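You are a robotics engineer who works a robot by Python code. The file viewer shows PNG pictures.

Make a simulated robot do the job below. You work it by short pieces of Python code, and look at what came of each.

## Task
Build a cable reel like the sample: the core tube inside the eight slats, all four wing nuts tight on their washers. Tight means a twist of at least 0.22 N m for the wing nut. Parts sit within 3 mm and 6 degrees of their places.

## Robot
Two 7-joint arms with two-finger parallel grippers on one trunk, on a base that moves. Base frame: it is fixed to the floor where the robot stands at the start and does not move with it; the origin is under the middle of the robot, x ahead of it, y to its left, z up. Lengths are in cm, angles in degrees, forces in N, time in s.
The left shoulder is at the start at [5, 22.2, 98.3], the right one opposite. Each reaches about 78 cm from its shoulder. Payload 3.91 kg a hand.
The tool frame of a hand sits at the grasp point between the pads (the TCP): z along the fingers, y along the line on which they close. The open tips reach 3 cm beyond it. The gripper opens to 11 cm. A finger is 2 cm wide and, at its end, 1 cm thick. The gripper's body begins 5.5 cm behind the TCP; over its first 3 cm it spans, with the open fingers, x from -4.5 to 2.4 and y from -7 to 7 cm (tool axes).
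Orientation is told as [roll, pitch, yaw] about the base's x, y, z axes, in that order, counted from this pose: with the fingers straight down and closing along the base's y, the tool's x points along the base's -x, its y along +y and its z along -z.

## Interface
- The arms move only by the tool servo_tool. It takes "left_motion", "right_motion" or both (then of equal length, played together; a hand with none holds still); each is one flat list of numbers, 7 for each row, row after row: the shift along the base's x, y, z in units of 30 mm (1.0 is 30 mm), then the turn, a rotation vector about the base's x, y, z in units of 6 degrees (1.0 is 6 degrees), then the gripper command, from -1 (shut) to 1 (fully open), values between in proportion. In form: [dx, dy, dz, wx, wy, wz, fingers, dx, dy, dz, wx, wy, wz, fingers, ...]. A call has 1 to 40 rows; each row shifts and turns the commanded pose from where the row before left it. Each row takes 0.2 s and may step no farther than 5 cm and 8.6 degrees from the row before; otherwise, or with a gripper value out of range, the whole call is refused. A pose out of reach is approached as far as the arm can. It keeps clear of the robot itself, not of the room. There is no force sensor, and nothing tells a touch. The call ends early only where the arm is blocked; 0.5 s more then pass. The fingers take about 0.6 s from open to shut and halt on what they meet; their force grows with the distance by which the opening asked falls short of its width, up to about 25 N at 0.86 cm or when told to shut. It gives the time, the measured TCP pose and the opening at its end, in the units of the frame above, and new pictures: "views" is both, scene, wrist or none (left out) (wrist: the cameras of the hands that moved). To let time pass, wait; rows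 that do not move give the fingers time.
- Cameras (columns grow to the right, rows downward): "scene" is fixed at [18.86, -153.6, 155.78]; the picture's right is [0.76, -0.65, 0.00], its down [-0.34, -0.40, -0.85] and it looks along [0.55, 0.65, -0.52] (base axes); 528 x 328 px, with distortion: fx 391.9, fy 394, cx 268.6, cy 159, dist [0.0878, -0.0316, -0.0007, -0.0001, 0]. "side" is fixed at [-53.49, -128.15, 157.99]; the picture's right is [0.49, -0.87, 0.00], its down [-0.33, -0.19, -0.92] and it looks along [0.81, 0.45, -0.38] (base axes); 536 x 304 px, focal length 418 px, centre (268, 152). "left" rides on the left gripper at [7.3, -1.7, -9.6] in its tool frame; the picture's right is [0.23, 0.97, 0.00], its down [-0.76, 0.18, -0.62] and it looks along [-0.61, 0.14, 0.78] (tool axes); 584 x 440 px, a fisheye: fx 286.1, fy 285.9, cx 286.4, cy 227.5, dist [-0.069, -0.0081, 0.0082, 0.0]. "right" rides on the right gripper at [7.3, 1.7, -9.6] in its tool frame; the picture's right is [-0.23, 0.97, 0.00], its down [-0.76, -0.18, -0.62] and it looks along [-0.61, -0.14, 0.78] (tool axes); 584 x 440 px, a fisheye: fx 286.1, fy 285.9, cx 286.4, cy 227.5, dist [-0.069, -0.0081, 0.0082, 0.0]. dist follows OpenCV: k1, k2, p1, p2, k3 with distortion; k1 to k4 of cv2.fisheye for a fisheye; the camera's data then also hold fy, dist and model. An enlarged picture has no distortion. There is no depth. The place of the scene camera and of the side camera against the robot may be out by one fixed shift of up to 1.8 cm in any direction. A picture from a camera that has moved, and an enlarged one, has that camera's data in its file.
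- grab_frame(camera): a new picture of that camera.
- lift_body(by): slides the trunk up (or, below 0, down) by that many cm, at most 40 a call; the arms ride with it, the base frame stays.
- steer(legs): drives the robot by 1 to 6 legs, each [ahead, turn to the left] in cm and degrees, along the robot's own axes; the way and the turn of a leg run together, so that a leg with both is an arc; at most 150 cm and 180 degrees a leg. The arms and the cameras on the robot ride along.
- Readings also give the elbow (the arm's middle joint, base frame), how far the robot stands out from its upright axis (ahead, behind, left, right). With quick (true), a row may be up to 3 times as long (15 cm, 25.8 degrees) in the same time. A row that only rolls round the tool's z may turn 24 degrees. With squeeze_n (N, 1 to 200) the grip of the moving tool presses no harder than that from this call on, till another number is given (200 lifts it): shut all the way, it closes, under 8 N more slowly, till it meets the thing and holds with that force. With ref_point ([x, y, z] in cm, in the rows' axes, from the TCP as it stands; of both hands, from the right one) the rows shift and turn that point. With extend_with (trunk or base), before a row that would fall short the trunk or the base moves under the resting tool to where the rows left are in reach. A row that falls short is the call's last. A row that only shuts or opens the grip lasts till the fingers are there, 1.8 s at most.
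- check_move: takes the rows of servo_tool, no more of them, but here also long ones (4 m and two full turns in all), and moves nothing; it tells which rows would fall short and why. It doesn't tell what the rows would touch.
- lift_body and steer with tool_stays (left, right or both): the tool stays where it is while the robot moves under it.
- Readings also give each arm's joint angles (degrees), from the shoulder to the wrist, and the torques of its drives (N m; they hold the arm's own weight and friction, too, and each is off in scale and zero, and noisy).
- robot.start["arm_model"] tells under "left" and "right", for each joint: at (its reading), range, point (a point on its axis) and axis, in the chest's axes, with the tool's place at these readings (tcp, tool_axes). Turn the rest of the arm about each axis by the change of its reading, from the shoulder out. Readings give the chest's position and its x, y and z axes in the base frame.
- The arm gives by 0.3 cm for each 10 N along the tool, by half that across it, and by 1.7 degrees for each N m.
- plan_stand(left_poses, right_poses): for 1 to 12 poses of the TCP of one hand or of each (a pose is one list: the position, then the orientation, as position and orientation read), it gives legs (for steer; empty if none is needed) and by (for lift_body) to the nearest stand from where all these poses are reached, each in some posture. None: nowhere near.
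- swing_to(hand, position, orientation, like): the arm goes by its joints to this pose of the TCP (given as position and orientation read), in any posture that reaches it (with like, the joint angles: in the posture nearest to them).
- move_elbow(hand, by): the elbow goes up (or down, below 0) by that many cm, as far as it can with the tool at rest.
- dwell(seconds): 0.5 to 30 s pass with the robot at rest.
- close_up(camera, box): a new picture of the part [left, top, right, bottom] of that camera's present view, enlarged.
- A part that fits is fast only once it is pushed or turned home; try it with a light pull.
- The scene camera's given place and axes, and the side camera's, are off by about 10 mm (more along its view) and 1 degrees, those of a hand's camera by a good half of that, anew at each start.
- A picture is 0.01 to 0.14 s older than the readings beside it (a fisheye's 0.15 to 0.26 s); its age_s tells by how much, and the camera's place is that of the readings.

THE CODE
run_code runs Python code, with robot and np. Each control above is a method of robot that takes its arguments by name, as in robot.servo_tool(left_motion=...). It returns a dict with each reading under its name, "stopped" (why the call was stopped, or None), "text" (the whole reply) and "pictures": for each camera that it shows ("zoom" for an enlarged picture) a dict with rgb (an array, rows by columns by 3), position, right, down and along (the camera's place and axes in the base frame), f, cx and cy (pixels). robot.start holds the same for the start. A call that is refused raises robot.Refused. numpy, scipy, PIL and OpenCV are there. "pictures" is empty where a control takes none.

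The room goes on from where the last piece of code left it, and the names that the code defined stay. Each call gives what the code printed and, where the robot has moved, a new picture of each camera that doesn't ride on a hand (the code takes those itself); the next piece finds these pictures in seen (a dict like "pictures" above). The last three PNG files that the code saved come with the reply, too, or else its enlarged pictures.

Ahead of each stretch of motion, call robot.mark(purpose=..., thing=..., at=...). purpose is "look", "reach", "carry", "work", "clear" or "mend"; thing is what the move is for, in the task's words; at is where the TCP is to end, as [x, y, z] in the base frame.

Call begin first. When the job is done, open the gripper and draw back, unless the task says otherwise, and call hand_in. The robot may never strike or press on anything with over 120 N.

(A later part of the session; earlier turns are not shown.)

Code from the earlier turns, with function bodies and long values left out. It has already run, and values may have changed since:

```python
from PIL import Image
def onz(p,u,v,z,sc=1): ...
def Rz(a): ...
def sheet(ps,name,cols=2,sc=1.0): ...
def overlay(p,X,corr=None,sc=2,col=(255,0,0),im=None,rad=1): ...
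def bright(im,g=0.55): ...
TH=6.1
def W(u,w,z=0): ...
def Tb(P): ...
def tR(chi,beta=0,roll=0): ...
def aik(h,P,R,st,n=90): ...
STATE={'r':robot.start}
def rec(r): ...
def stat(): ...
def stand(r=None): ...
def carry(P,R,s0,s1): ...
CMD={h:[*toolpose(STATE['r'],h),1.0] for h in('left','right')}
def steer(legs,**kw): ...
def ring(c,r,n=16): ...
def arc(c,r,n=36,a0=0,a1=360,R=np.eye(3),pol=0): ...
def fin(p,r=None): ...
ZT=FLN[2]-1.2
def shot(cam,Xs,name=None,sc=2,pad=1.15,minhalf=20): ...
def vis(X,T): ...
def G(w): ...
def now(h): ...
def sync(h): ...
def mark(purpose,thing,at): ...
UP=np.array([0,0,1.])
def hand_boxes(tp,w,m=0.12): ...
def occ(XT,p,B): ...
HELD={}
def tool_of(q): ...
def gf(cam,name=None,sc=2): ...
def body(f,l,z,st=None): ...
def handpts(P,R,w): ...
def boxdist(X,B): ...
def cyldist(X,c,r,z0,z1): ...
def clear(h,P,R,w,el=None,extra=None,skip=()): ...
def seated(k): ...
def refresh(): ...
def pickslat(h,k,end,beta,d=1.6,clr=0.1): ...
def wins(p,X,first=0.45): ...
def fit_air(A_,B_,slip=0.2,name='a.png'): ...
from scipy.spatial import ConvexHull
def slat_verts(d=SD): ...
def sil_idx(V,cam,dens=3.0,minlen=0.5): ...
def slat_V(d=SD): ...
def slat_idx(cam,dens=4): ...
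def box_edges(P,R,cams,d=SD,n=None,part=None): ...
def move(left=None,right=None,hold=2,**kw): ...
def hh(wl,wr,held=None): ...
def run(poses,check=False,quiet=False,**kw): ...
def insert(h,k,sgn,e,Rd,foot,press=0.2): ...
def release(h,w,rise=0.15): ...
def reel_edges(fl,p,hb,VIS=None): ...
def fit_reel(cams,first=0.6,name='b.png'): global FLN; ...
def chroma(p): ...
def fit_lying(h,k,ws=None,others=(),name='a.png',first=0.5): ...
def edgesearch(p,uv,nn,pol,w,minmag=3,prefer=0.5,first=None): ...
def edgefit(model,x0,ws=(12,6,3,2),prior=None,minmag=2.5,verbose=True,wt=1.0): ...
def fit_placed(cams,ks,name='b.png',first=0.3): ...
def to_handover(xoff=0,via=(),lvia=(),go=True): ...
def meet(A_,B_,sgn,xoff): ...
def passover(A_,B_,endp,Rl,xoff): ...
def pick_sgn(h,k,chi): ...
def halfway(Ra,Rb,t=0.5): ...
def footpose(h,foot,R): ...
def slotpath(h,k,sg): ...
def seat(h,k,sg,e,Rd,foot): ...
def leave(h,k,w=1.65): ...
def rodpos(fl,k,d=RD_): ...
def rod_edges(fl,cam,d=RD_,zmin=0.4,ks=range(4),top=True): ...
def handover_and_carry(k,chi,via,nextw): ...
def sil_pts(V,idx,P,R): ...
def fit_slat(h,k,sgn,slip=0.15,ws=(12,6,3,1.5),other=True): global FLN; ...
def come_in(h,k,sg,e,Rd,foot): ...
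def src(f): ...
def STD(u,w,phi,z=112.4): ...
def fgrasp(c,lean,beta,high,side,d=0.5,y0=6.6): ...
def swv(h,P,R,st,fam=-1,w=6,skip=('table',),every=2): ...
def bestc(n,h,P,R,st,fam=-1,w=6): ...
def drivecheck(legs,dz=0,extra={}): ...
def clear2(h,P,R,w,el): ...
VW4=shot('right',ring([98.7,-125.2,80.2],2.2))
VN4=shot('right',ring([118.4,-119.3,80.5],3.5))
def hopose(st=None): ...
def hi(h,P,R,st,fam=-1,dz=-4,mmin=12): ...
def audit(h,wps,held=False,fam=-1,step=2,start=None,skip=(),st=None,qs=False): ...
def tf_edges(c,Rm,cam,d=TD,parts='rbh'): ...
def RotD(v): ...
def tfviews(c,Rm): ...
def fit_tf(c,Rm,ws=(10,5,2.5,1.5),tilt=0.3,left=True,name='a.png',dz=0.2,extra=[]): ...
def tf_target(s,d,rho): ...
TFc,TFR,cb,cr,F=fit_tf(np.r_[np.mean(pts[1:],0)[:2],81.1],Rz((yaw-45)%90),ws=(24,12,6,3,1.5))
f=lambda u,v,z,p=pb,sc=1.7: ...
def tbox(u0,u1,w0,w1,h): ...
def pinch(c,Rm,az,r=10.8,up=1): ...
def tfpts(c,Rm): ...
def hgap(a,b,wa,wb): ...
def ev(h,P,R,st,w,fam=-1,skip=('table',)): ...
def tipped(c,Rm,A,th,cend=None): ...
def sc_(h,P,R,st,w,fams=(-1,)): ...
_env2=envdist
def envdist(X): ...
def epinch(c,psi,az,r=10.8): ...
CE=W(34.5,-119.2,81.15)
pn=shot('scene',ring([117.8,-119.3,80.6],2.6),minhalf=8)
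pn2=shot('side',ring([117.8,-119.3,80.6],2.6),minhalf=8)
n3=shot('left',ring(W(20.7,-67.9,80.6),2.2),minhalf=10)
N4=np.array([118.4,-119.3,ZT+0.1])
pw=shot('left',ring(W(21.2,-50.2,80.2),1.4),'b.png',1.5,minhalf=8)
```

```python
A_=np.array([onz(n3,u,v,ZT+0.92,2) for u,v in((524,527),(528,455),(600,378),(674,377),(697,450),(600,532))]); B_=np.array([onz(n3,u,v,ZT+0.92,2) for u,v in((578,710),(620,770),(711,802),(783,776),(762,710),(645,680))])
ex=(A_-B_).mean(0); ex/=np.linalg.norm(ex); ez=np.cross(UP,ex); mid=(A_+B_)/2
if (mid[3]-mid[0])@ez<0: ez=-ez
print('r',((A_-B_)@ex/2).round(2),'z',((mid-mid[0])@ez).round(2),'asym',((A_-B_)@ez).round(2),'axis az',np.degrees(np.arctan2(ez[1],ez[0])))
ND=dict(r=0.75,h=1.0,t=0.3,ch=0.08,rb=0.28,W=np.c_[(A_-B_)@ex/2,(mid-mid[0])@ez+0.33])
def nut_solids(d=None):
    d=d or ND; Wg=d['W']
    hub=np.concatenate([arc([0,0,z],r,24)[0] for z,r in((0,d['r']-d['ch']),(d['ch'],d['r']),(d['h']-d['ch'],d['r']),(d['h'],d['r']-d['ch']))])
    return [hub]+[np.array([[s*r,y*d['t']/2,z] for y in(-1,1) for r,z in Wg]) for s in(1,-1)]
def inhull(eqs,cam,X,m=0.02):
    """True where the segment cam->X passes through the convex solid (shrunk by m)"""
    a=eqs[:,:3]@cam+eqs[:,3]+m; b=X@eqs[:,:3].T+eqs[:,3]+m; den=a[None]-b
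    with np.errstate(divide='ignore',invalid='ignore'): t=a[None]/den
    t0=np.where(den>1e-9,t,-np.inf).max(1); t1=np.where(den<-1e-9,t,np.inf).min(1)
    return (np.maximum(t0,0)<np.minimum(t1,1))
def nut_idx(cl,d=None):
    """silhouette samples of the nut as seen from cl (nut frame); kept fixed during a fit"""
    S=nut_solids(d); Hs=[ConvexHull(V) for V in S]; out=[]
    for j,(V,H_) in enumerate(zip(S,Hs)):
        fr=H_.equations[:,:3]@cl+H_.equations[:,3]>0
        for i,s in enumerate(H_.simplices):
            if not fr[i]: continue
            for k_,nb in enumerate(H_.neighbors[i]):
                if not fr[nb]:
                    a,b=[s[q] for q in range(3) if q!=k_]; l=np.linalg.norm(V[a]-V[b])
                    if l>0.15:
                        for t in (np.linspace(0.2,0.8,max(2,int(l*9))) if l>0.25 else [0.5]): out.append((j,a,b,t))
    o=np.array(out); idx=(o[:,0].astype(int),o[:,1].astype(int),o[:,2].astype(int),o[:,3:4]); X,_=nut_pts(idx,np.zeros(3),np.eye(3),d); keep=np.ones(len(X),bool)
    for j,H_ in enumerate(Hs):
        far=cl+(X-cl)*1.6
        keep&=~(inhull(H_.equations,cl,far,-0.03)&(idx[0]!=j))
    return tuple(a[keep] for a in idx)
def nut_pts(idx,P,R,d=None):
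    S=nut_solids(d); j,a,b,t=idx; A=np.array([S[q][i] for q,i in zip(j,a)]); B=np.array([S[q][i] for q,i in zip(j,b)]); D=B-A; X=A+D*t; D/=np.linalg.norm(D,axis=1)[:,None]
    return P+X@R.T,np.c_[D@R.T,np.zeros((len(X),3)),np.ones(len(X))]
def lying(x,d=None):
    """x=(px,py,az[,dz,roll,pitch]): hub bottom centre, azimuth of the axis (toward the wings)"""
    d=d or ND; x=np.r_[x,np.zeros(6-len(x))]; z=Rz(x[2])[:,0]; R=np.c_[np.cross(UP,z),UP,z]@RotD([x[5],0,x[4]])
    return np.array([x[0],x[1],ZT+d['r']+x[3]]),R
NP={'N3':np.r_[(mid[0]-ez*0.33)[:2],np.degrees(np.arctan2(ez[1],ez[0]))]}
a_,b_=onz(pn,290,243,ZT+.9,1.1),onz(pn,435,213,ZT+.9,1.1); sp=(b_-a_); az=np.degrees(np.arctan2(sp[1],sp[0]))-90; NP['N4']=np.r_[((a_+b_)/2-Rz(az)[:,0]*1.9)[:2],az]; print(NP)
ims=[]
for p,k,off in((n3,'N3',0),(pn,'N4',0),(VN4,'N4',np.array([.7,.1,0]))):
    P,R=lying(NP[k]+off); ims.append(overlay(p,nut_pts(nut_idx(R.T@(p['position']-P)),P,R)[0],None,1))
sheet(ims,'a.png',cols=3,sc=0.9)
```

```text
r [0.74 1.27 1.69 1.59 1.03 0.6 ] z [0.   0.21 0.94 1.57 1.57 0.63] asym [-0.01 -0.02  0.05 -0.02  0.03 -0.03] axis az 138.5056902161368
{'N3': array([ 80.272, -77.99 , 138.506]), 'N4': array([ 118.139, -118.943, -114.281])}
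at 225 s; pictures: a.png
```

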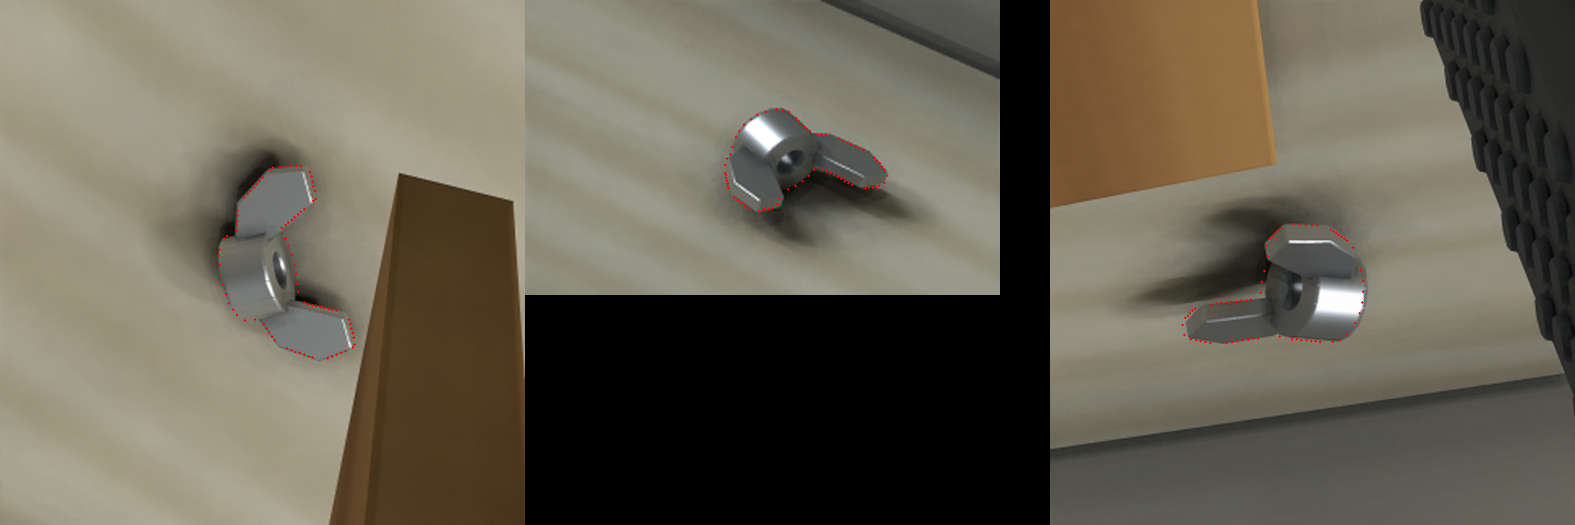

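```python
views=[(n3,np.r_[NP['N3']]),(pn,NP['N4'].copy()),(VN4,NP['N4']+[.7,.1,0])]
IDX=[]
for p,x_ in views: P,R=lying(x_); IDX.append(nut_idx(R.T@(p['position']-P)))
def dims(x): return dict(ND,r=x[0],h=x[1],t=x[2],W=ND['W']+np.r_[0,x[3:13],0].reshape(6,2))
def m(x):
    d=dims(x); return [(p,*nut_pts(IDX[i],*lying(x[13+6*i:19+6*i],d),d),None) for i,(p,_) in enumerate(views)]
x0=np.r_[ND['r'],ND['h'],ND['t'],np.zeros(10),np.concatenate([np.r_[v[1],0,0,0] for v in views])]
x,sd,_=edgefit(m,x0,(8,4,3,2),prior=lambda x:np.r_[(x[:13]-x0[:13])/.06,x[16::6]/.1,x[17::6]/3,x[18::6]/2]); ND=dims(x); print(ND,x[13:].reshape(3,6).round(2))
NP['N3']=x[13:16].copy(); NP['N4']=x[25:28].copy()
WD=dict(r=1.125,ri=0.37,t=0.45)
def wsh_edges(c,Rm,cam,d=None):
    """c: centre of the top face"""
    d=d or WD; X,T=arc(c,d['r'],32,R=Rm); X2,T2=arc(c-Rm[:,2]*d['t'],d['r'],32,R=Rm); near=((X-c)*(cam-X)).sum(1)>0
    X3,T3=arc(c,d['ri'],16,R=Rm); n3_=((X3-c)*(cam-X3)).sum(1)>0
    return np.r_[X,X2,X3],np.c_[np.r_[T,T2,T3],np.r_[~near,near,n3_]*1.0]
c4=onz(VW4,300,348,ZT+.45); c3=onz(pw,448,466,ZT+.45,1.5)
def m(x):
    d=dict(r=x[0],ri=x[1],t=x[2]); return [(p,*wsh_edges(np.r_[x[3+2*i:5+2*i],ZT+x[2]],np.eye(3),p['position'],d),None) for i,p in enumerate((VW4,pw))]
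x,sd,_=edgefit(m,np.r_[1.125,.37,.45,c4[:2],c3[:2]],(14,7,3,2)); print(x); WD=dict(r=x[0],ri=x[1],t=x[2]); WP={'W4':x[3:5].copy(),'W3':x[5:7].copy()}
sheet([overlay(p,vis(X,T),None,1) for p,X,T,_ in m(x)],'a.png')
def nutcorner(x,lean,b,hgt=0.6):
    P,R=lying(x); Rt=tR(lean,b); c=P+R[:,2]*0.5; off=0.3*(np.tan(np.radians(b))-1/np.tan(np.radians(b)))/2
    return np.r_[c[:2],ZT+hgt]-Rz(lean)[:,0]*off-Rt@[1,0,3],Rt
def bestf(n,P,R,st,w=3,skip=('table','wall')):
    L=[a for f_ in(-1,1) for a in swv('right',P,R,st,f_,w,skip) if a[2][2]<40]
    if not L: print('  ',n,'no'); return
    m,c,q,el=max(L,key=lambda a:min(a[0],a[1][0]*8)); print('  ',n,int(m),c,q.round().astype(int),Tb(el).round())
for phi,z in((30,111),(30,106),(30,102),(38,108),(38,103)):
    st=STD(-22.9,-67.6,phi,z); print(phi,z)
    bestf('N4',*nutcorner(NP['N4'],NP['N4'][2]-90,42),st)
    R=tR(230,25); bestf('drag0',TFc-UP*.5-R@[1,0,3],R,st,0); bestf('drag1',CE-UP*.5-R@[1,0,3],R,st,0)
    P,R=epinch(CE,20,217); bestf('pinch',P-R[:,2]*3,R,st,3,('wall',))
```

```text
edges ['72/78/88 m0.23', '53/64/74 m0.13', '62/63/68 m0.19']
{'r': np.float64(0.7375547029530244), 'h': np.float64(0.9647471282014819), 't': np.float64(0.2844893040538157), 'ch': 0.08, 'rb': 0.28, 'W': array([[0.74 , 0.333],
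       [1.323, 0.568],
       [1.7  , 1.212],
       [1.601, 1.866],
       [1.011, 1.868],
       [0.571, 0.958]])} [[  80.35  -78.04  137.9    -0.08    2.27    3.49]
 [ 118.15 -118.95 -112.1     0.02   -0.66    1.3 ]
 [ 118.61 -118.86 -112.16    0.11   -0.22    0.73]]
edges ['32/39/39 m0.33', '36/39/40 m0.16']
[   1.084    0.363    0.417   98.653 -125.323   78.537  -59.667]
30 111
   N4 29 (4.3, 'sample') [  82   71 -117   41   85  -30   45] [  16. -103.  108.]
   drag0 49 (5.1, 'sample') [ 79  81 -98  64 114 -52 -40] [  13. -106.  109.]
   drag1 41 (4.5, 'sample') [  69   98 -104   48  -35   61   97] [   5. -111.  111.]
   pinch no
30 106
   N4 16 (2.5, 'sample') [ 101   74 -131   47   84  -35   45] [  15. -104.  106.]
   drag0 25 (6.8, 'sample') [-41 109   7  67 -41  47 133] [  13. -105.  112.]
   drag1 43 (4.5, 'sample') [ 45 103 -80  51 -34  64 100] [   4. -111.  110.]
   pinch 7 (1.1, 'table') [-59  51  37  39  18  76 -33] [  -8. -112.   95.]
30 102
   N4 7 (2.0, 'sample') [-58 108  24  50  92 -36  44] [  15. -104.  106.]
   drag0 34 (4.9, 'sample') [-31 108   5  68 -46  52 137] [  12. -105.  109.]
   drag1 37 (4.5, 'sample') [ 18 109 -65  53 -18  64  95] [   5. -110.  110.]
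   pinch 7 (-3.9, 'sample') [ -47   87  -73   49  -63 -107  134] [   5. -111.   99.]
38 108
   N4 44 (2.6, 'sample') [ 57  88 -82  50  76 -35  45] [  15. -104.  107.]
   drag0 41 (7.7, 'sample') [  1 103 -37  70 -42  44 130] [  14. -104.  113.]
   drag1 37 (4.5, 'sample') [  67  110 -107   48  -29   64   93] [   6. -109.  111.]
   pinch no
38 103
   N4 37 (5.6, 'sample') [-29 108 -24  54 111 -24  41] [  17. -101.  110.]
   drag0 38 (6.5, 'sample') [  4 109 -38  72 -39  48 131] [  13. -104.  112.]
   drag1 no
   pinch 2 (-5.5, 'sample') [ -64   72  -56   36  -64 -107  140] [   4. -110.   97.]
at 225 s; pictures: a.png
```

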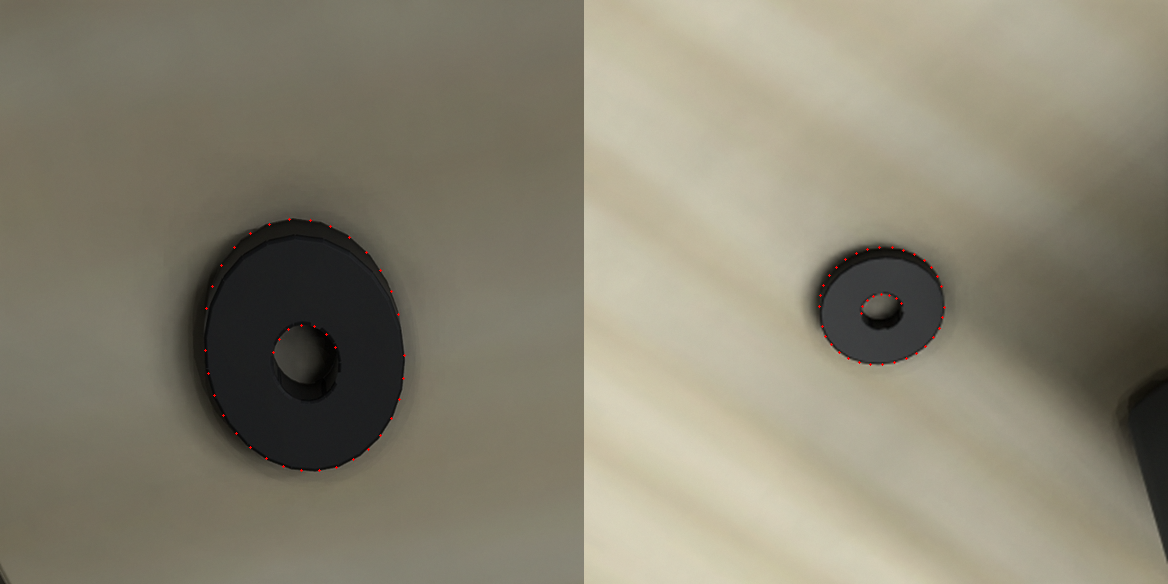

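```python
def swv(h,P,R,st,fam=-1,w=6,skip=('table',),every=1):
    o=aik(h,P,R,st)
    if o is None: return []
    Q,m,el,wr=o; ok=np.where((m>0)&(np.sign(Q[:,5])==fam)&(Q[:,1]<125))[0]
    return [(m[i],clear(h,P,R,w,el[i],skip=skip),Q[i],el[i]) for i in ok[::every]]
def bestf(n,P,R,st,w=3,skip=('table','wall'),fams=(-1,1)):
    L=[a for f_ in fams for a in swv('right',P,R,st,f_,w,skip) if a[2][2]<40]
    if not L: print('  ',n,'no'); return
    m,c,q,el=max(L,key=lambda a:min(a[0],a[1][0]*8)); print('  ',n,int(m),c,q.round().astype(int),Tb(el).round())
for phi,z in((22,110),(22,106),(22,101),(15,108),(15,104),(15,100),(8,102)):
    st=STD(-22.9,-67.6,phi,z); print(phi,z)
    for b in(45,55): bestf('N4 %d'%b,*nutcorner(NP['N4'],NP['N4'][2]-90,b),st,fams=(-1,))
    R=tR(200,25); bestf('drag0',TFc-UP*.5-R@[1,0,3],R,st,0,fams=(-1,));R=tR(225,25); bestf('drag1',CE-UP*.5-R@[1,0,3],R,st,0,fams=(-1,))
    P,R=epinch(CE,21,218); bestf('pinch',P-R[:,2]*3,R,st,3,('wall',),fams=(1,)); bestf('pinch',P,R,st,3,('wall',),fams=(1,))
```

```text
22 110
   N4 45 22 (3.2, 'sample') [  85   58 -124   36   86  -28   49] [  15. -102.  107.]
   N4 55 19 (2.1, 'sample') [  86   61 -128   47   48  -25   88] [  14. -104.  108.]
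   drag0 36 (4.7, 'sample') [  91   70 -110   70   93  -47    9] [  12. -107.  110.]
   drag1 33 (4.0, 'sample') [-32  87  15  51 123 -63 -67] [   2. -113.  108.]
   pinch 20 (0.4, 'sample') [-29  54  30  27  -5  79 -29] [  -7. -112.   95.]
   pinch 21 (-1.2, 'sample') [-26  56  25  28  -3  76 -30] [  -5. -112.   95.]
22 106
   N4 45 17 (2.0, 'sample') [  95   60 -130   42   84  -32   50] [  14. -104.  106.]
   N4 55 12 (1.2, 'sample') [  97   64 -134   53   52  -28   83] [  13. -105.  106.]
   drag0 30 (3.4, 'sample') [ 101   71 -116   72   94  -52   10] [  11. -107.  107.]
   drag1 30 (4.0, 'sample') [ 12  96 -37  54 134 -63 -67] [   2. -113.  108.]
   pinch 14 (1.7, 'table') [-51  59  28  43  18  72 -34] [ -10. -114.   96.]
   pinch 16 (1.5, 'sample') [-49  63  21  43  25  70 -36] [  -8. -114.   96.]
22 101
   N4 45 4 (0.6, 'sample') [ 108   60 -142   46   90  -35   47] [  14. -104.  105.]
   N4 55 4 (2.0, 'sample') [-62 124  13  57  67 -23  86] [  14. -103.  107.]
   drag0 21 (6.0, 'sample') [-45 123  15  73 124 -42   1] [  11. -104.  111.]
   drag1 27 (3.0, 'sample') [  9 102 -33  55 137 -66 -66] [   2. -113.  106.]
   pinch 11 (1.4, 'table') [ 113  122 -136   55   18   66  -31] [ -12. -115.   94.]
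   pinch 8 (1.0, 'table') [ 115  119 -139   55   21   63  -32] [ -11. -115.   94.]
15 108
   N4 45 15 (1.5, 'sample') [  86   42 -131   23  105  -30   36] [  15. -100.  105.]
   N4 55 11 (1.4, 'sample') [  89   48 -135   40   63  -23   79] [  13. -103.  106.]
   drag0 32 (4.3, 'sample') [  95   57 -115   63   99  -49    7] [  11. -106.  109.]
   drag1 31 (4.0, 'sample') [  95   80 -115   49  128  -63  -65] [   2. -114.  108.]
   pinch 33 (2.7, 'table') [-31  70  -8  40  36  73 -41] [  -9. -116.   98.]
   pinch 33 (1.6, 'table') [-24  67  -2  39  23  68 -37] [  -8. -115.   96.]
15 104
   N4 45 7 (0.8, 'sample') [  95   45 -139   31  105  -32   39] [  14. -101.  104.]
   N4 55 7 (0.5, 'sample') [  98   50 -139   46   65  -26   76] [  13. -104.  105.]
   drag0 29 (3.0, 'sample') [ 102   57 -118   65  100  -53    7] [  11. -107.  107.]
   drag1 25 (2.7, 'sample') [ 108   81 -121   51  123  -68  -62] [   1. -114.  105.]
   pinch 31 (2.2, 'sample') [-22  89 -53  51  76  83 -51] [  -4. -116.  101.]
   pinch 23 (1.6, 'table') [-43  69  17  51  23  63 -35] [ -10. -116.   95.]
15 100
   N4 45 0 (-0.1, 'sample') [ 103   45 -147   34  109  -34   38] [  14. -102.  103.]
   N4 55 4 (-0.7, 'sample') [ 105   51 -143   49   70  -29   71] [  12. -104.  104.]
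   drag0 20 (2.3, 'sample') [ 112   56 -126   65  106  -55    6] [  10. -106.  106.]
   drag1 25 (2.8, 'sample') [-38 106  14  51 139 -67 -65] [   2. -114.  106.]
   pinch 25 (2.7, 'table') [  57   98 -122   59   66   77  -49] [  -7. -117.  100.]
   pinch 13 (1.6, 'table') [  78   98 -133   58   58   69  -46] [  -7. -117.   99.]
8 102
   N4 45 no
   N4 55 4 (-1.4, 'sample') [  95   35 -143   33   87  -25   61] [  12. -101.  103.]
   drag0 23 (3.0, 'sample') [ 104   43 -123   55  112  -52    1] [  10. -105.  107.]
   drag1 23 (2.3, 'sample') [ 107   68 -124   45  130  -69  -63] [   1. -114.  105.]
   pinch 26 (2.7, 'table') [-39  76   9  56  28  61 -36] [ -14. -118.   95.]
   pinch 41 (1.6, 'table') [-25  77  -3  54  27  59 -36] [ -12. -118.   95.]
at 225 s; pictures: none, as the robot has not moved
```

```python
st=stand()
for h in('left','right'): sync(h)
def wgrasp(c,lean,b,clr=0.08,z=ZT):
    R=tR(lean,b); lead=min(1.0,0.1/max(np.tan(np.radians(b)),0.1)) if b>0 else 1.0
    return np.r_[c[:2],z+clr]+Rz(lean)[:,0]*lead-R@[1,0,3],R
PW,RW=wgrasp(WP['W4'],215,12); bestf('W4',PW,RW,st,4,fams=(-1,))
P,R,_=CMD['right']
wr=[(P+UP*3,R,G(1)),(W(36,-112,92),halfway(R,RW,0.65),G(3.8)),(PW+UP*3,RW,G(3.8),3)]
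Pl,Rl_=body(40,27,109.5),tR(st[3]+180,35); wl=[(Pl,Rl_)]
audit('right',wr,skip=('table',)); audit('left',wl,True); move(left=wl,right=wr,check=True)
```

```text
W4 38 (3.8, 'sample') [ 41  66 -44  44  86 -68 -45] [   4. -111.  109.]
right 46/3.5sa 60/1.3sa 62/0.8sa 56/2.8sa 53/3.0sa 42/4.1 42/4.1
left 11/14.6 12/15.4 10/10.5 11/9.3 8/10.1 8/10.2
13 rows: every row is in reach
at 225 s; pictures: scene, side
```

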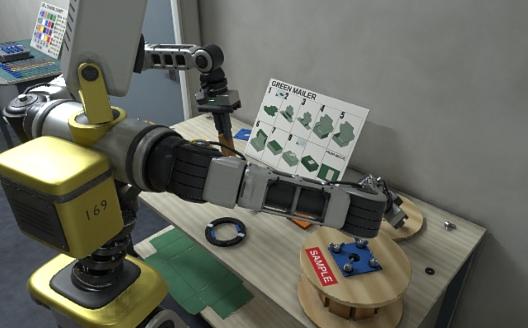

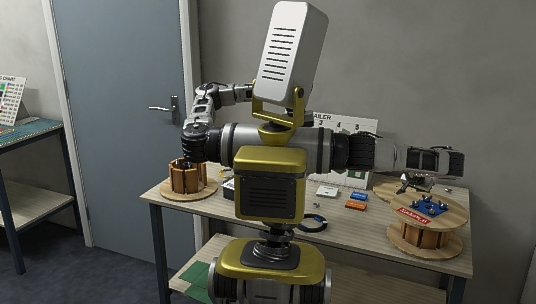

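```python
wr=[(P+UP*3+Rz(TH)[:,0]*1,R,G(1)),(W(40.5,-113,91),halfway(R,RW,0.7),G(3.8)),(PW+UP*3,RW,G(3.8),3)]
Pl,Rl_=body(43,24,109),tR(st[3]+160,35); wl=[(Pl,Rl_)]
audit('right',wr,skip=('table',)); audit('left',wl,True)
mark('reach','washer',PW); move(left=wl,right=wr,check='go'); stat()
def fit_wsh(h,k,z=None,ws=None,name='a.png',first=0.6):
    z=ZT if z is None else z; c=np.r_[WP[k],z+WD['t']]; p=shot(h,ring(c,2.0),minhalf=45); hb=hand_boxes(p['tool'],STATE['r'][h+'_width'])
    V=occ(wsh_edges(c,np.eye(3),p['position']),p,hb)[1][:,6]
    def m(x):
        X,T=wsh_edges(x,np.eye(3),p['position']); T[:,6]=V; T[:64,3:6]=(X[:64]-x)*[1,1,0]; T[64:,3:6]=(x-X[64:])*[1,1,0]; return [(p,X,T,None)]
    x,sd,_=edgefit(m,c,ws or wins(p,c,first),prior=lambda x:[(x[2]-c[2])/0.06],minmag=4); print(k,x,'moved',(x-c).round(2)); WP[k]=x[:2].copy()
    Image.fromarray(overlay(p,vis(*m(x)[0][1:3]),None,1)).save(name); return x
x=fit_wsh('right','W4')
```

```text
right 46/3.6sa 59/3.2sa 65/3.0sa 54/4.2 47/4.5 43/4.1 42/4.1
left 12/14.6 11/16.1 12/11.1 17/9.0 15/9.6 15/9.8
 left t=227.7 err [ 0.06 -0.07  0.14  0.16 -0.02  0.32] w 1.09 q [ 98  73 -84 129  79 -72  39]
 right t=227.7 err [ 0.    0.   -0.13  0.24  0.07  0.38] w 3.76 q [ 62  73 -81  48 105 -63 -44]
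left [67.96, -43.94, 109.12] [0.1, -35.0, 1.4] w 1.09 q [ 98  73 -84 129  79 -72  39] el [-21. -15. 120.]
right [98.53, -125.4, 85.89] [0.3, -12.1, 35.3] w 3.76 q [ 62  73 -81  48 105 -63 -44] el [   4. -112.  114.]
t 227.7 base [36.47, -81.91, 21.2] chest [36.48, -81.74, 117.99] out [45.9, 29.3, 56.3, 69.6]
edges ['30/32/40 m0.27']
W4 [  98.653 -125.299   80.269] moved [-0.    0.02 -0.05]
at 228 s; pictures: scene, side, a.png
```

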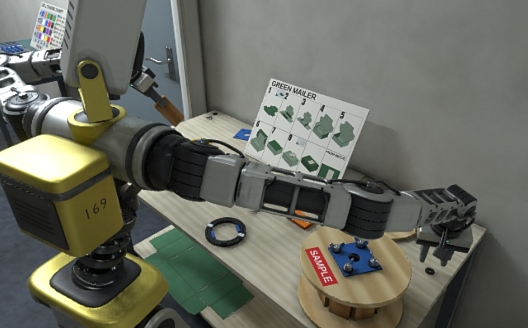

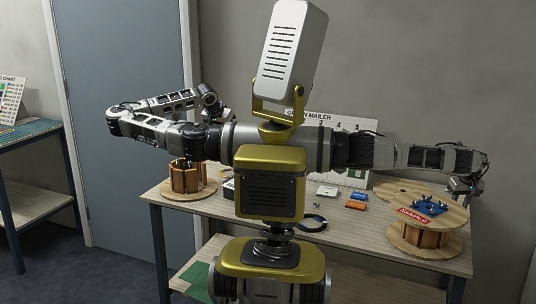

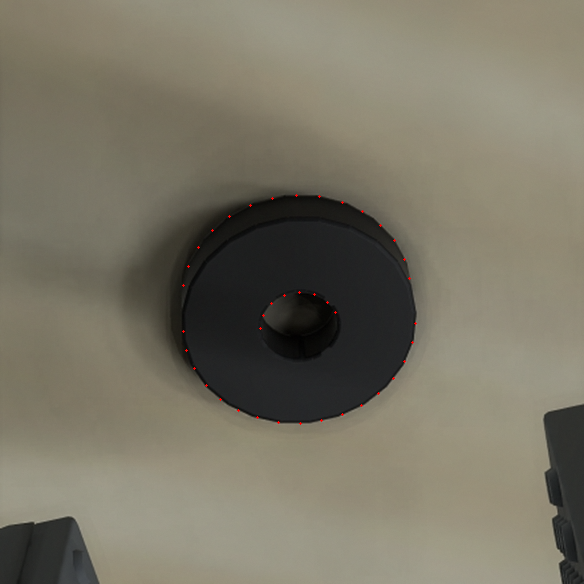

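```python
def pick_wsh(h,k,lean,b,clr=0.03):
    PW,RW=wgrasp(WP[k],lean,b,clr); sync(h)
    move(**{h:[(PW,RW,None,1.3)]},smooth=2)
    x=fit_wsh(h,k,first=0.3); P,R=tool_of(fin(gf(h))); l=R.T@(x-P); hs=[(P+R@[a,s*1.1,3])[2]-(x[2]-WD['t']) for a in(l[0],) for s in(1,-1)]
    print('in tool',l.round(2),'tip heights',np.round(hs,2))
    dz=min(0,0.13-max(hs)); assert abs(l[1])<0.5 and dz>-0.4
    Pc,Rc,_=CMD[h]; Pc=Pc+UP*dz
    run({h:[(Pc,Rc,G(3.0))]+[(Pc,Rc,G(1.65))]*3}); assert 1.9<STATE['r'][h+'_width']<2.3
    P,R=now(h); l=R.T@(x-P); l[1]=0; HELD[h]=(l,R.T.copy())
pick_wsh('right','W4',215,12)
P,R,g=CMD['right']; dst=W(13,-52,ZT+WD['t']); R2=tR(262,12); P2=dst-R2@HELD['right'][0]
wr=[(P+UP*6+Rz(TH)[:,0]*1,R,None,2.5),(W(35,-103,96),halfway(R,R2,0.2)),(W(25,-78,95),halfway(R,R2,0.7)),(P2+UP*4,R2),(P2+UP*0.25,R2,None,1.5)]
audit('right',wr,skip=('table',)); hh(None,wr); move(right=wr,check=True)
```

```text
right t=229.0 err [ 0.19 -0.02  0.14 -0.14  0.03 -0.15] w 3.76 q [ 59  69 -80  43 106 -60 -46]
edges ['25/29/40 m0.40']
W4 [  98.67  -125.33    80.249] moved [ 0.02 -0.03 -0.07]
in tool [0.64 0.09 2.9 ] tip heights [0.32 0.32]
 right t=229.9 err [ 0.11  0.01  0.26 -0.13 -0.07 -0.19] w 2.1 q [ 59  70 -80  44 106 -60 -46]
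right 37/3.9sa 42/4.6 42/5.6 37/8.2 35/8.5 37/9.0 36/10.2 31/10.2 30/10.1 33/7.9 40/8.9 33/9.1 30/7.7 30/7.5
hand-hand [75.7, 74.5, 69.5, 62.5, 55.3, 48.0, 40.8, 34.0, 27.9, 22.2, 16.7, 13.4, 14.1]
28 rows: every row is in reach
at 230 s; pictures: scene, side, a.png
```

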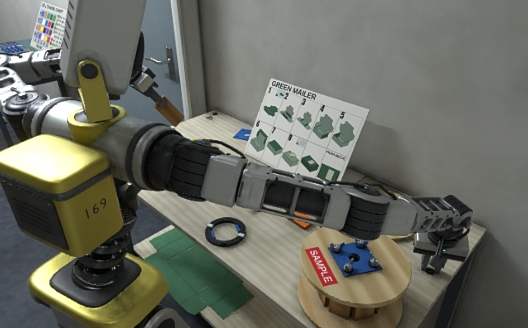

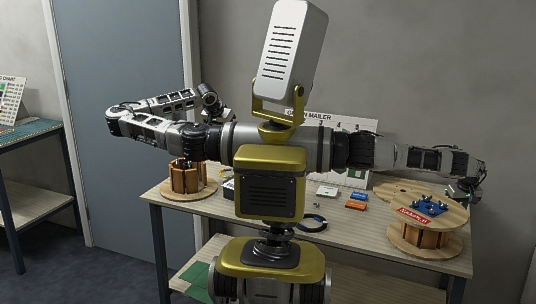

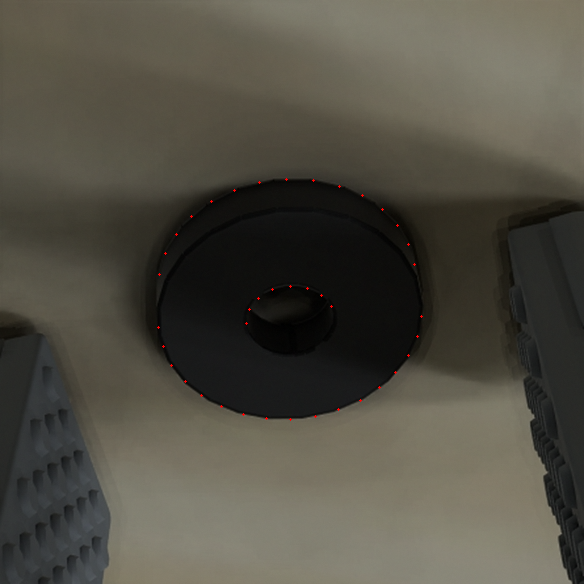

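```python
mark('carry','washer',P2); move(right=[(P+UP*3,R,None,1.5)],smooth=2,hold=0)
w=STATE['r']['right_width']; Pn,Rn=now('right'); shot('right',ring(Pn+Rn@HELD['right'][0],2),'b.png',1,minhalf=45); assert w>1.9
wr[0]=(P+UP*7+Rz(TH)[:,0]*1,R); move(right=wr); stat()
Pn,Rn=now('right'); c=Pn+Rn@HELD['right'][0]; print(c,c[2]-ZT-WD['t']); shot('right',ring(c,3),'a.png',1,minhalf=45)
```

```text
right t=230.9 err [ 0.04  0.08  0.17 -0.12 -0.02 -0.19] w 2.1 q [ 62  73 -79  48 103 -63 -43]
 right t=236.3 err [ 0.12  0.14  0.11 -0.11 -0.17 -0.24] w 2.1 q [ 68  11 -95  93  63 -72  25]
left [67.98, -43.94, 109.1] [0.1, -35.0, 1.4] w 1.09 q [101  73 -86 128  80 -71  39] el [-21. -15. 120.]
right [70.63, -62.27, 83.51] [-0.2, -11.9, 81.7] w 2.1 q [ 68  11 -95  93  63 -72  25] el [ 15. -84. 106.]
t 236.3 base [36.47, -81.91, 21.2] chest [36.39, -81.83, 117.57] out [45.9, 29.3, 56.3, 31.1]
[ 70.581 -62.387  80.683] 0.36037359376464273
at 236 s; pictures: scene, side, b.png, a.png
```

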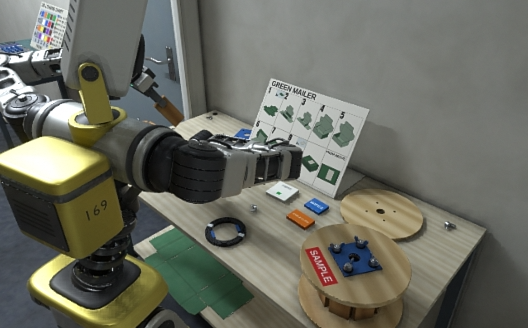

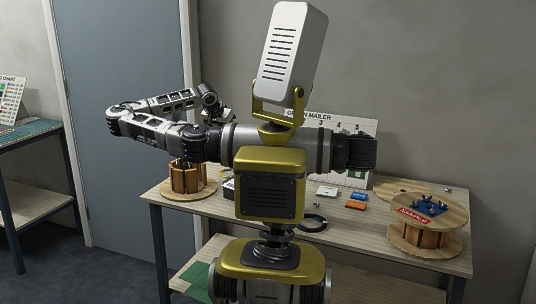

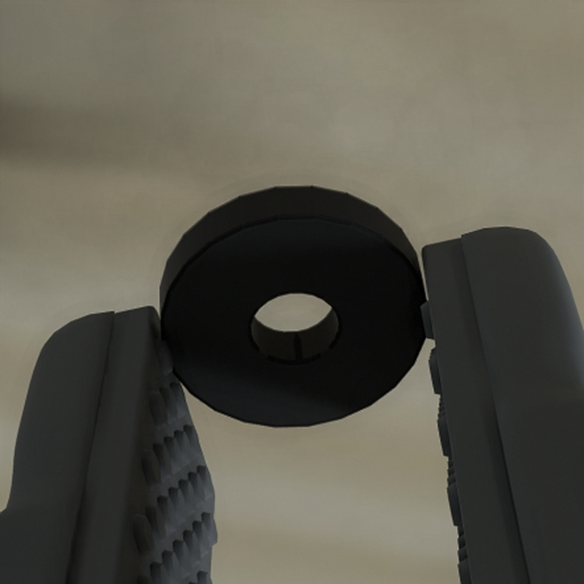

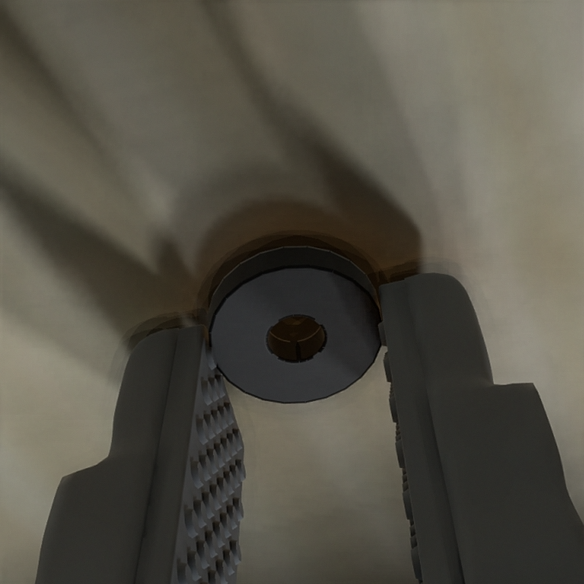

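```python
P,R,g=CMD['right']; P1=P-UP*0.4
run({'right':[(P1,R,g)]*2},quiet=True); mark('clear','washer',P1+UP*4)
run({'right':[(P1,R,G(3.2))]*2},quiet=True); WP['W4']=c[:2].copy()
s0=stand(); s1=STD(-22.9,-67.6,29,111); LN=NP['N4'][2]-90; PN,RN=nutcorner(NP['N4'],LN,44)
Pw,Rw=carry(W(39,-101,97),tR(LN+20,40),s1,s0); print(Tb(Pw))
wr=[(P1+UP*4,R,None,2),(W(22,-72,98),halfway(R,Rw,0.35)),(Pw,Rw,G(3.4))]
audit('right',wr,skip=('table',)); mark('reach','wing nut',PN); move(right=wr,check='go',hold=0); stat()
drivecheck([[0,14]],0); drivecheck([[0,14]],-6.5)
```

```text
[  29.036 -114.987  103.57 ]
right 30/7.6 34/9.7 35/9.3 25/10.4 19/10.9 14/11.3 12/11.4 13/8.4 18/7.3 25/8.1 30/8.5 33/8.5
 right t=242.7 err [ 0.09  0.14 -0.01 -0.03  0.13 -0.51] w 3.26 q [ 80 105 -82 108  62 -60  50]
left [67.98, -43.94, 109.09] [0.1, -35.0, 1.4] w 1.09 q [101  73 -86 128  80 -71  39] el [-21. -15. 120.]
right [93.1, -123.3, 103.6] [0.0, -39.9, -16.7] w 3.26 q [ 80 105 -82 108  62 -60  50] el [ -10. -117.  119.]
t 242.7 base [36.47, -81.91, 21.2] chest [36.42, -81.82, 117.66] out [45.9, 29.3, 56.3, 62.8]
end [-22.9 -67.6] 29.0 card [27.2 17.7 12.6  7.6  4.4  2.3  2.6  1.8  1.8  2.6 42.5 38.8] other 1.8
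left (14.9, 'rods') [17.1, 15.6, 14.9]
right (8.6, 'sample') [8.6, 8.8, 10.0]
end [-22.9 -67.6] 29.0 card [27.2 17.7 12.6  7.6  4.4  2.3  2.6  1.8  1.8  2.6 42.5 38.8] other 1.8
left (10.1, 'slats') [11.9, 10.7, 10.1]
right (2.1, 'sample') [2.1, 2.6, 5.0]
at 243 s; pictures: scene, side
```

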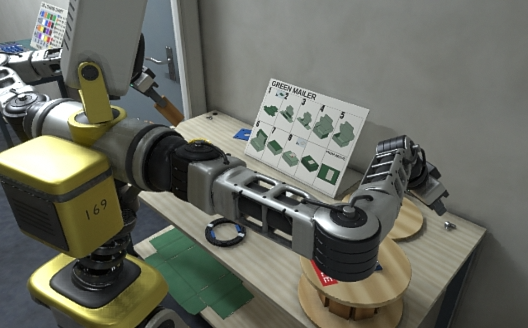

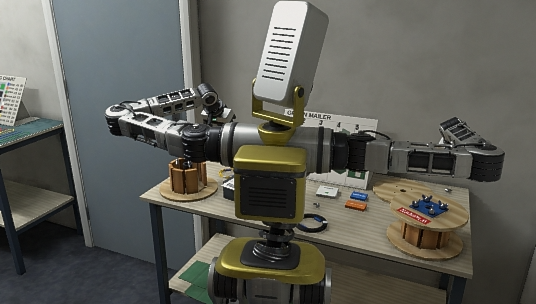

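```python
r=steer([[0,15]]); print(r['stopped'])
r=rec(robot.lift_body(by=-5.5)); print(r['stopped']); stat()
for h in('left','right'): sync(h)
PN,RN=nutcorner(NP['N4'],LN,44); st=stand(); bestf('N4',PN,RN,st,3.4,fams=(-1,)); 
wr=[(PN+UP*3.2+Rz(LN)[:,0]*1.0,RN,G(3.4),3)]
audit('right',wr,skip=('table',),qs=True); move(right=wr,check=True)
P,R=lying(NP['N4']); shot('right',ring(P,4),'a.png',1.2)
```

```text
stand [-22.882 -67.591 117.66 ] 30.0
None
None
left [57.13, -37.16, 103.62] [0.1, -35.0, 16.4] w 1.09 q [102  73 -87 128  80 -71  39] el [-34. -16. 115.]
right [102.01, -107.07, 98.2] [-0.1, -40.0, -1.1] w 3.26 q [ 79 105 -80 108  63 -60  50] el [   3. -112.  114.]
t 245.3 base [36.8, -81.62, 36.5] chest [36.51, -81.72, 112.1] out [45.9, 29.3, 56.2, 62.8]
   N4 33 (4.5, 'sample') [  78   71 -114   42   78  -27   51] [  16. -103.  109.]
right 32/6.0[ 57 -69  43] 24/5.9[ 55 -63  46] 23/5.6[ 53 -56  49] 63/4.4[ 53 -48  51] 49/4.1[ 57 -42  51] 46/3.9sa[ 59 -40  50]
12 rows: every row is in reach
at 245 s; pictures: scene, side, a.png
```

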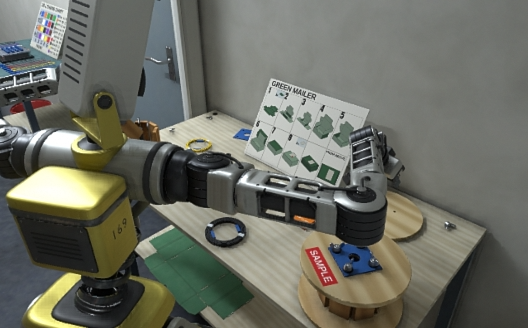

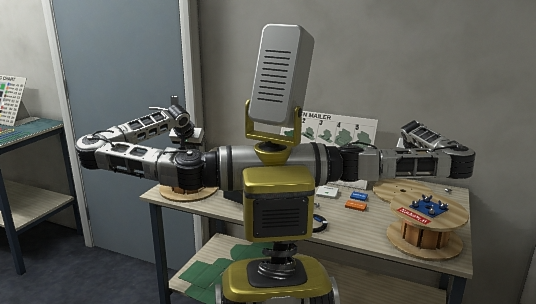

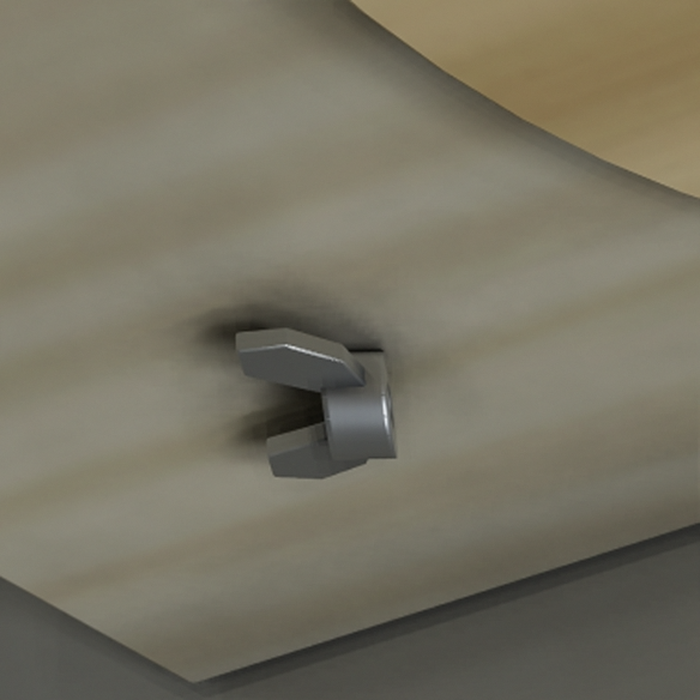

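```python
def fit_nut(h,k,first=0.5,name='a.png',ws=None,full=False):
    x0=np.r_[NP[k][:3],0,0,0]; P,R=lying(x0); p=shot(h,ring(P+R[:,2],2.6),minhalf=35); hb=hand_boxes(p['tool'],STATE['r'][h+'_width'])
    x=x0.copy()
    for it,w_ in enumerate((ws or wins(p,P,first),(4,2))):
        P,R=lying(x); idx=nut_idx(R.T@(p['position']-P)); V=occ(nut_pts(idx,P,R),p,hb)[1][:,6]
        def m(x):
            X,T=nut_pts(idx,*lying(x)); T[:,6]=V; return [(p,X,T,None)]
        x,sd,_=edgefit(m,x,w_,prior=lambda x:[x[3]/0.05,x[4]/(3 if full else 1.5),x[5]/1.0],minmag=3,verbose=it==1)
    print(k,x.round(2),'moved',(x-x0)[:3].round(2)); NP[k]=x[:3].copy()
    Image.fromarray(overlay(p,vis(*m(x)[0][1:3]),None,1)).save(name); return x
x=fit_nut('right','N4',0.7,'b.png')
LN=NP['N4'][2]-90; PN,RN=nutcorner(NP['N4'],LN,44)
move(right=[(PN+UP*2.5+Rz(LN)[:,0]*0.5,RN,G(3.4),3)],check='go'); stat()
el=np.array(STATE['r']['right_elbow']); print(clear2('right',*now('right'),3.4,el))
x=fit_nut('right','N4',0.4)
```

```text
edges ['61/65/74 m0.27']
N4 [ 118.89 -118.88 -112.64    0.08    0.31    0.05] moved [ 0.28 -0.02 -0.49]
 right t=247.8 err [-0.04 -0.07 -0.15 -0.22  0.09 -0.18] w 3.26 q [ 70  75 -94  47  67 -35  52]
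left [57.22, -37.14, 103.57] [0.1, -35.0, 16.4] w 1.09 q [102  73 -87 128  80 -71  39] el [-34. -16. 115.]
right [116.87, -118.64, 85.7] [-0.2, -44.0, -22.7] w 3.26 q [ 70  75 -94  47  67 -35  52] el [  14. -104.  109.]
t 247.8 base [36.8, -81.62, 36.4] chest [36.52, -81.72, 112.11] out [46.9, 29.3, 56.2, 81.0]
('hand', np.float64(12.8), array([ -0.,  -0., -19.]), 'arm', array([12.8,  9.7,  7.3,  6. ,  5.4,  4.5,  5.1,  6.3]))
edges ['52/61/72 m0.37']
N4 [ 118.77 -118.91 -112.73    0.1     0.03   -0.2 ] moved [-0.12 -0.04 -0.08]
at 248 s; pictures: scene, side, b.png, a.png
```

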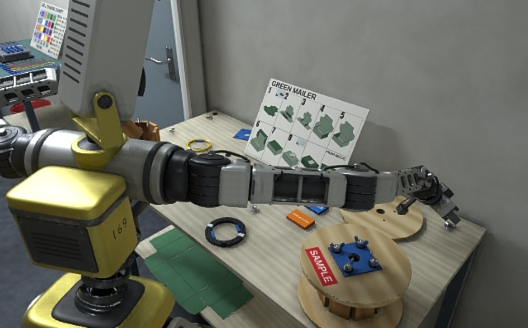

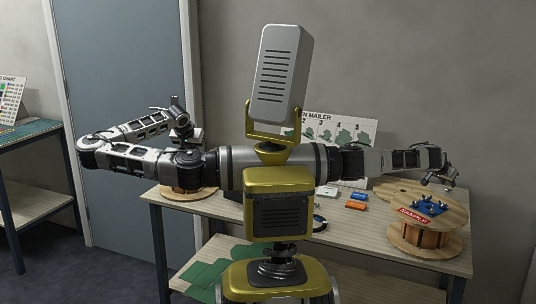

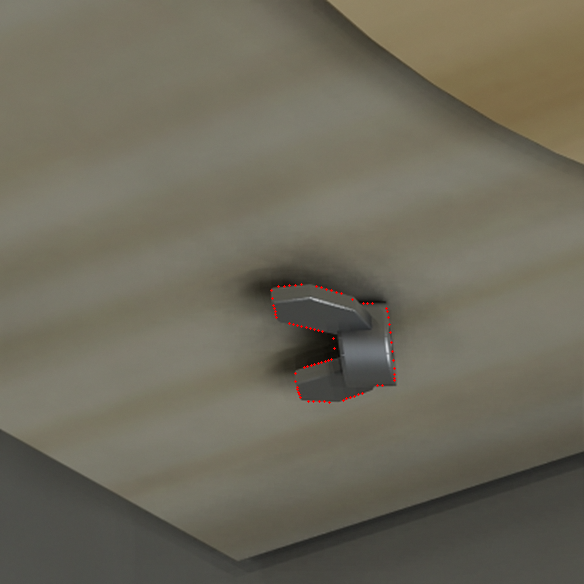

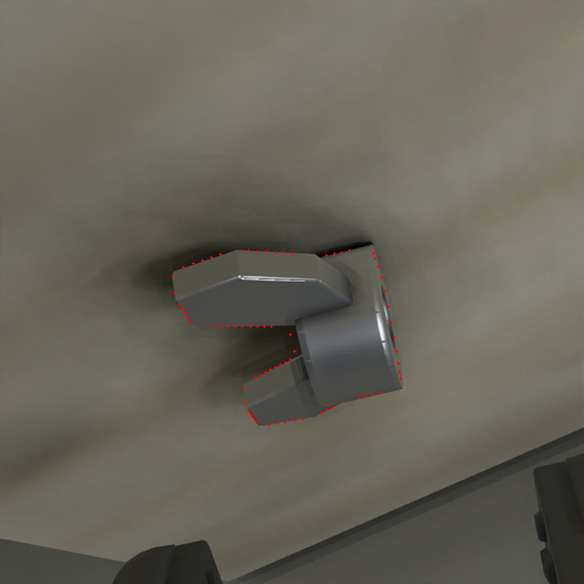

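```python
PN,RN=nutcorner(NP['N4'],NP['N4'][2]-90,44,0.65); sync('right')
move(right=[(PN,RN,None,1.2)],smooth=2)
x=fit_nut('right','N4',0.3); Pn_,Rn_=lying(x); P,R=tool_of(fin(gf('right'))); w=STATE['r']['right_width']
print([ (Rn_.T@(P+R@[1,s*w/2,3]-Pn_)).round(2) for s in(1,-1)])
shot('scene',ring(Pn_,3),'b.png',1.5,minhalf=8)
```

```text
right t=248.9 err [-0.05 -0.03 -0.    0.17 -0.19 -0.09] w 3.26 q [ 66  72 -94  42  70 -31  50]
edges ['59/69/73 m0.35']
N4 [ 118.66 -118.74 -112.87    0.13   -0.24   -0.55] moved [-0.11  0.17 -0.14]
[array([ 0.12, -0.2 , -0.98]), array([ 0.13, -0.25,  2.28])]
at 249 s; pictures: scene, side, a.png, b.png
```

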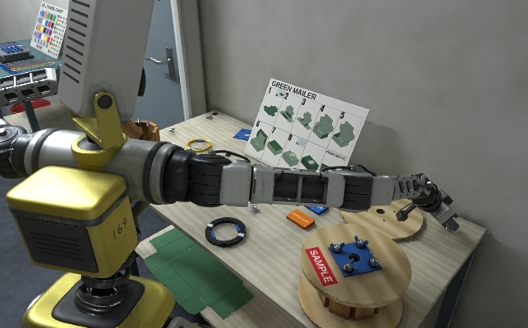

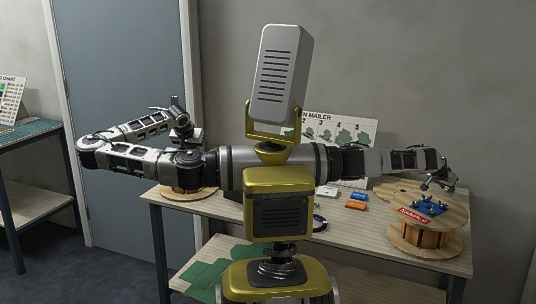

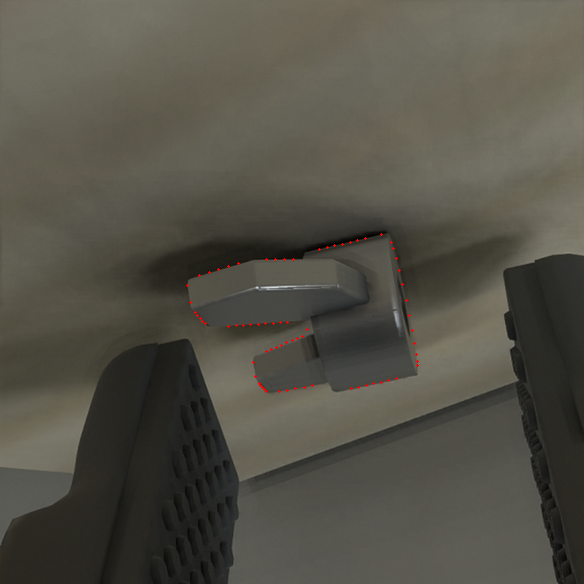

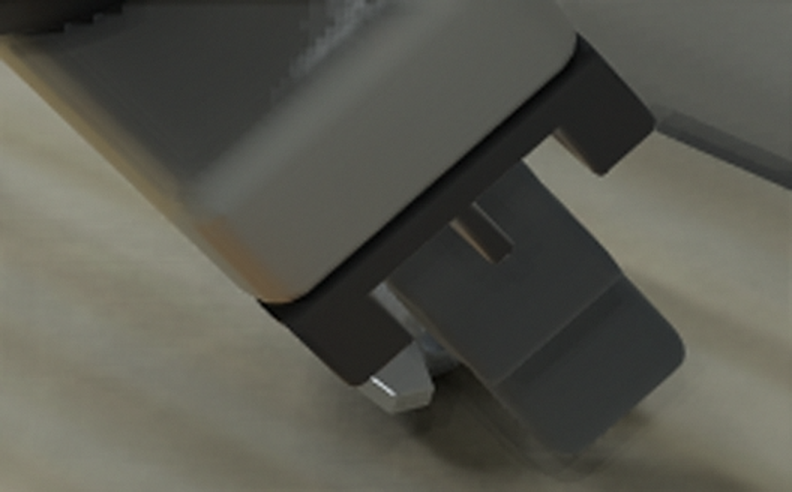

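```python
P,R,g=CMD['right']; P=P-R[:,1]*-0.15
run({'right':[(P,R,G(1.6)),(P,R,G(0.45))]+[(P,R,G(0.45))]*2}); assert 0.8<STATE['r']['right_width']<1.1
Pn,Rn=now('right'); l=Rn.T@(Pn_+Rn_[:,2]*0.48-Pn); l[1]=0; HELD['right']=(l,Rn.T@Rn_)
dst=W(21,-58.7,ZT+ND['r']+0.1); mark('carry','wing nut',dst)
move(right=[(P+UP*3+Rz(LN)[:,0]*0.6,R,None,1.5)],smooth=2,hold=0)
Pn,Rn=now('right'); shot('right',ring(Pn+Rn@l,3),'a.png',1,minhalf=45)
st=stand()
for lean in(230,260,290):
    for b in(25,35,44):
        R2=tR(lean,b); o=hi('right',dst-R2@l,R2,st); print(lean,b,None if o is None else (int(o[0]),o[1].round(),Tb(o[2]).round()))
```

```text
right t=249.8 err [-0.    0.   -0.04  0.23 -0.19 -0.12] w 0.86 q [ 66  72 -94  41  70 -31  50]
 right t=251.1 err [ 0.1   0.03  0.05  0.25 -0.17 -0.08] w 0.86 q [ 70  76 -92  49  65 -36  52]
230 25 (21, array([  81.,   48., -103.,  122.,   49.,  -66.,   71.]), array([ 21., -92., 108.]))
230 35 (16, array([  82.,   50., -112.,  128.,   32.,  -63.,   83.]), array([ 21., -93., 109.]))
230 44 (13, array([  83.,   50., -119.,  131.,   14.,  -63.,   95.]), array([ 21., -93., 109.]))
260 25 (25, array([  78.,   54., -100.,  119.,   63.,  -54.,   28.]), array([ 20., -95., 108.]))
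260 35 (21, array([  76.,   60., -102.,  123.,   51.,  -43.,   33.]), array([ 19., -97., 108.]))
260 44 (19, array([  80.,   63., -112.,  124.,   34.,  -30.,   46.]), array([ 18., -99., 109.]))
290 25 (33, array([  80.,   54., -100.,  110.,   86.,  -51.,  -19.]), array([ 20., -94., 109.]))
290 35 (33, array([  79.,   59., -103.,  111.,   94.,  -39.,  -29.]), array([ 19., -97., 109.]))
290 44 (34, array([  78.,   62., -105.,  110.,  107.,  -30.,  -45.]), array([ 19., -99., 108.]))
at 251 s; pictures: scene, side, a.png
```

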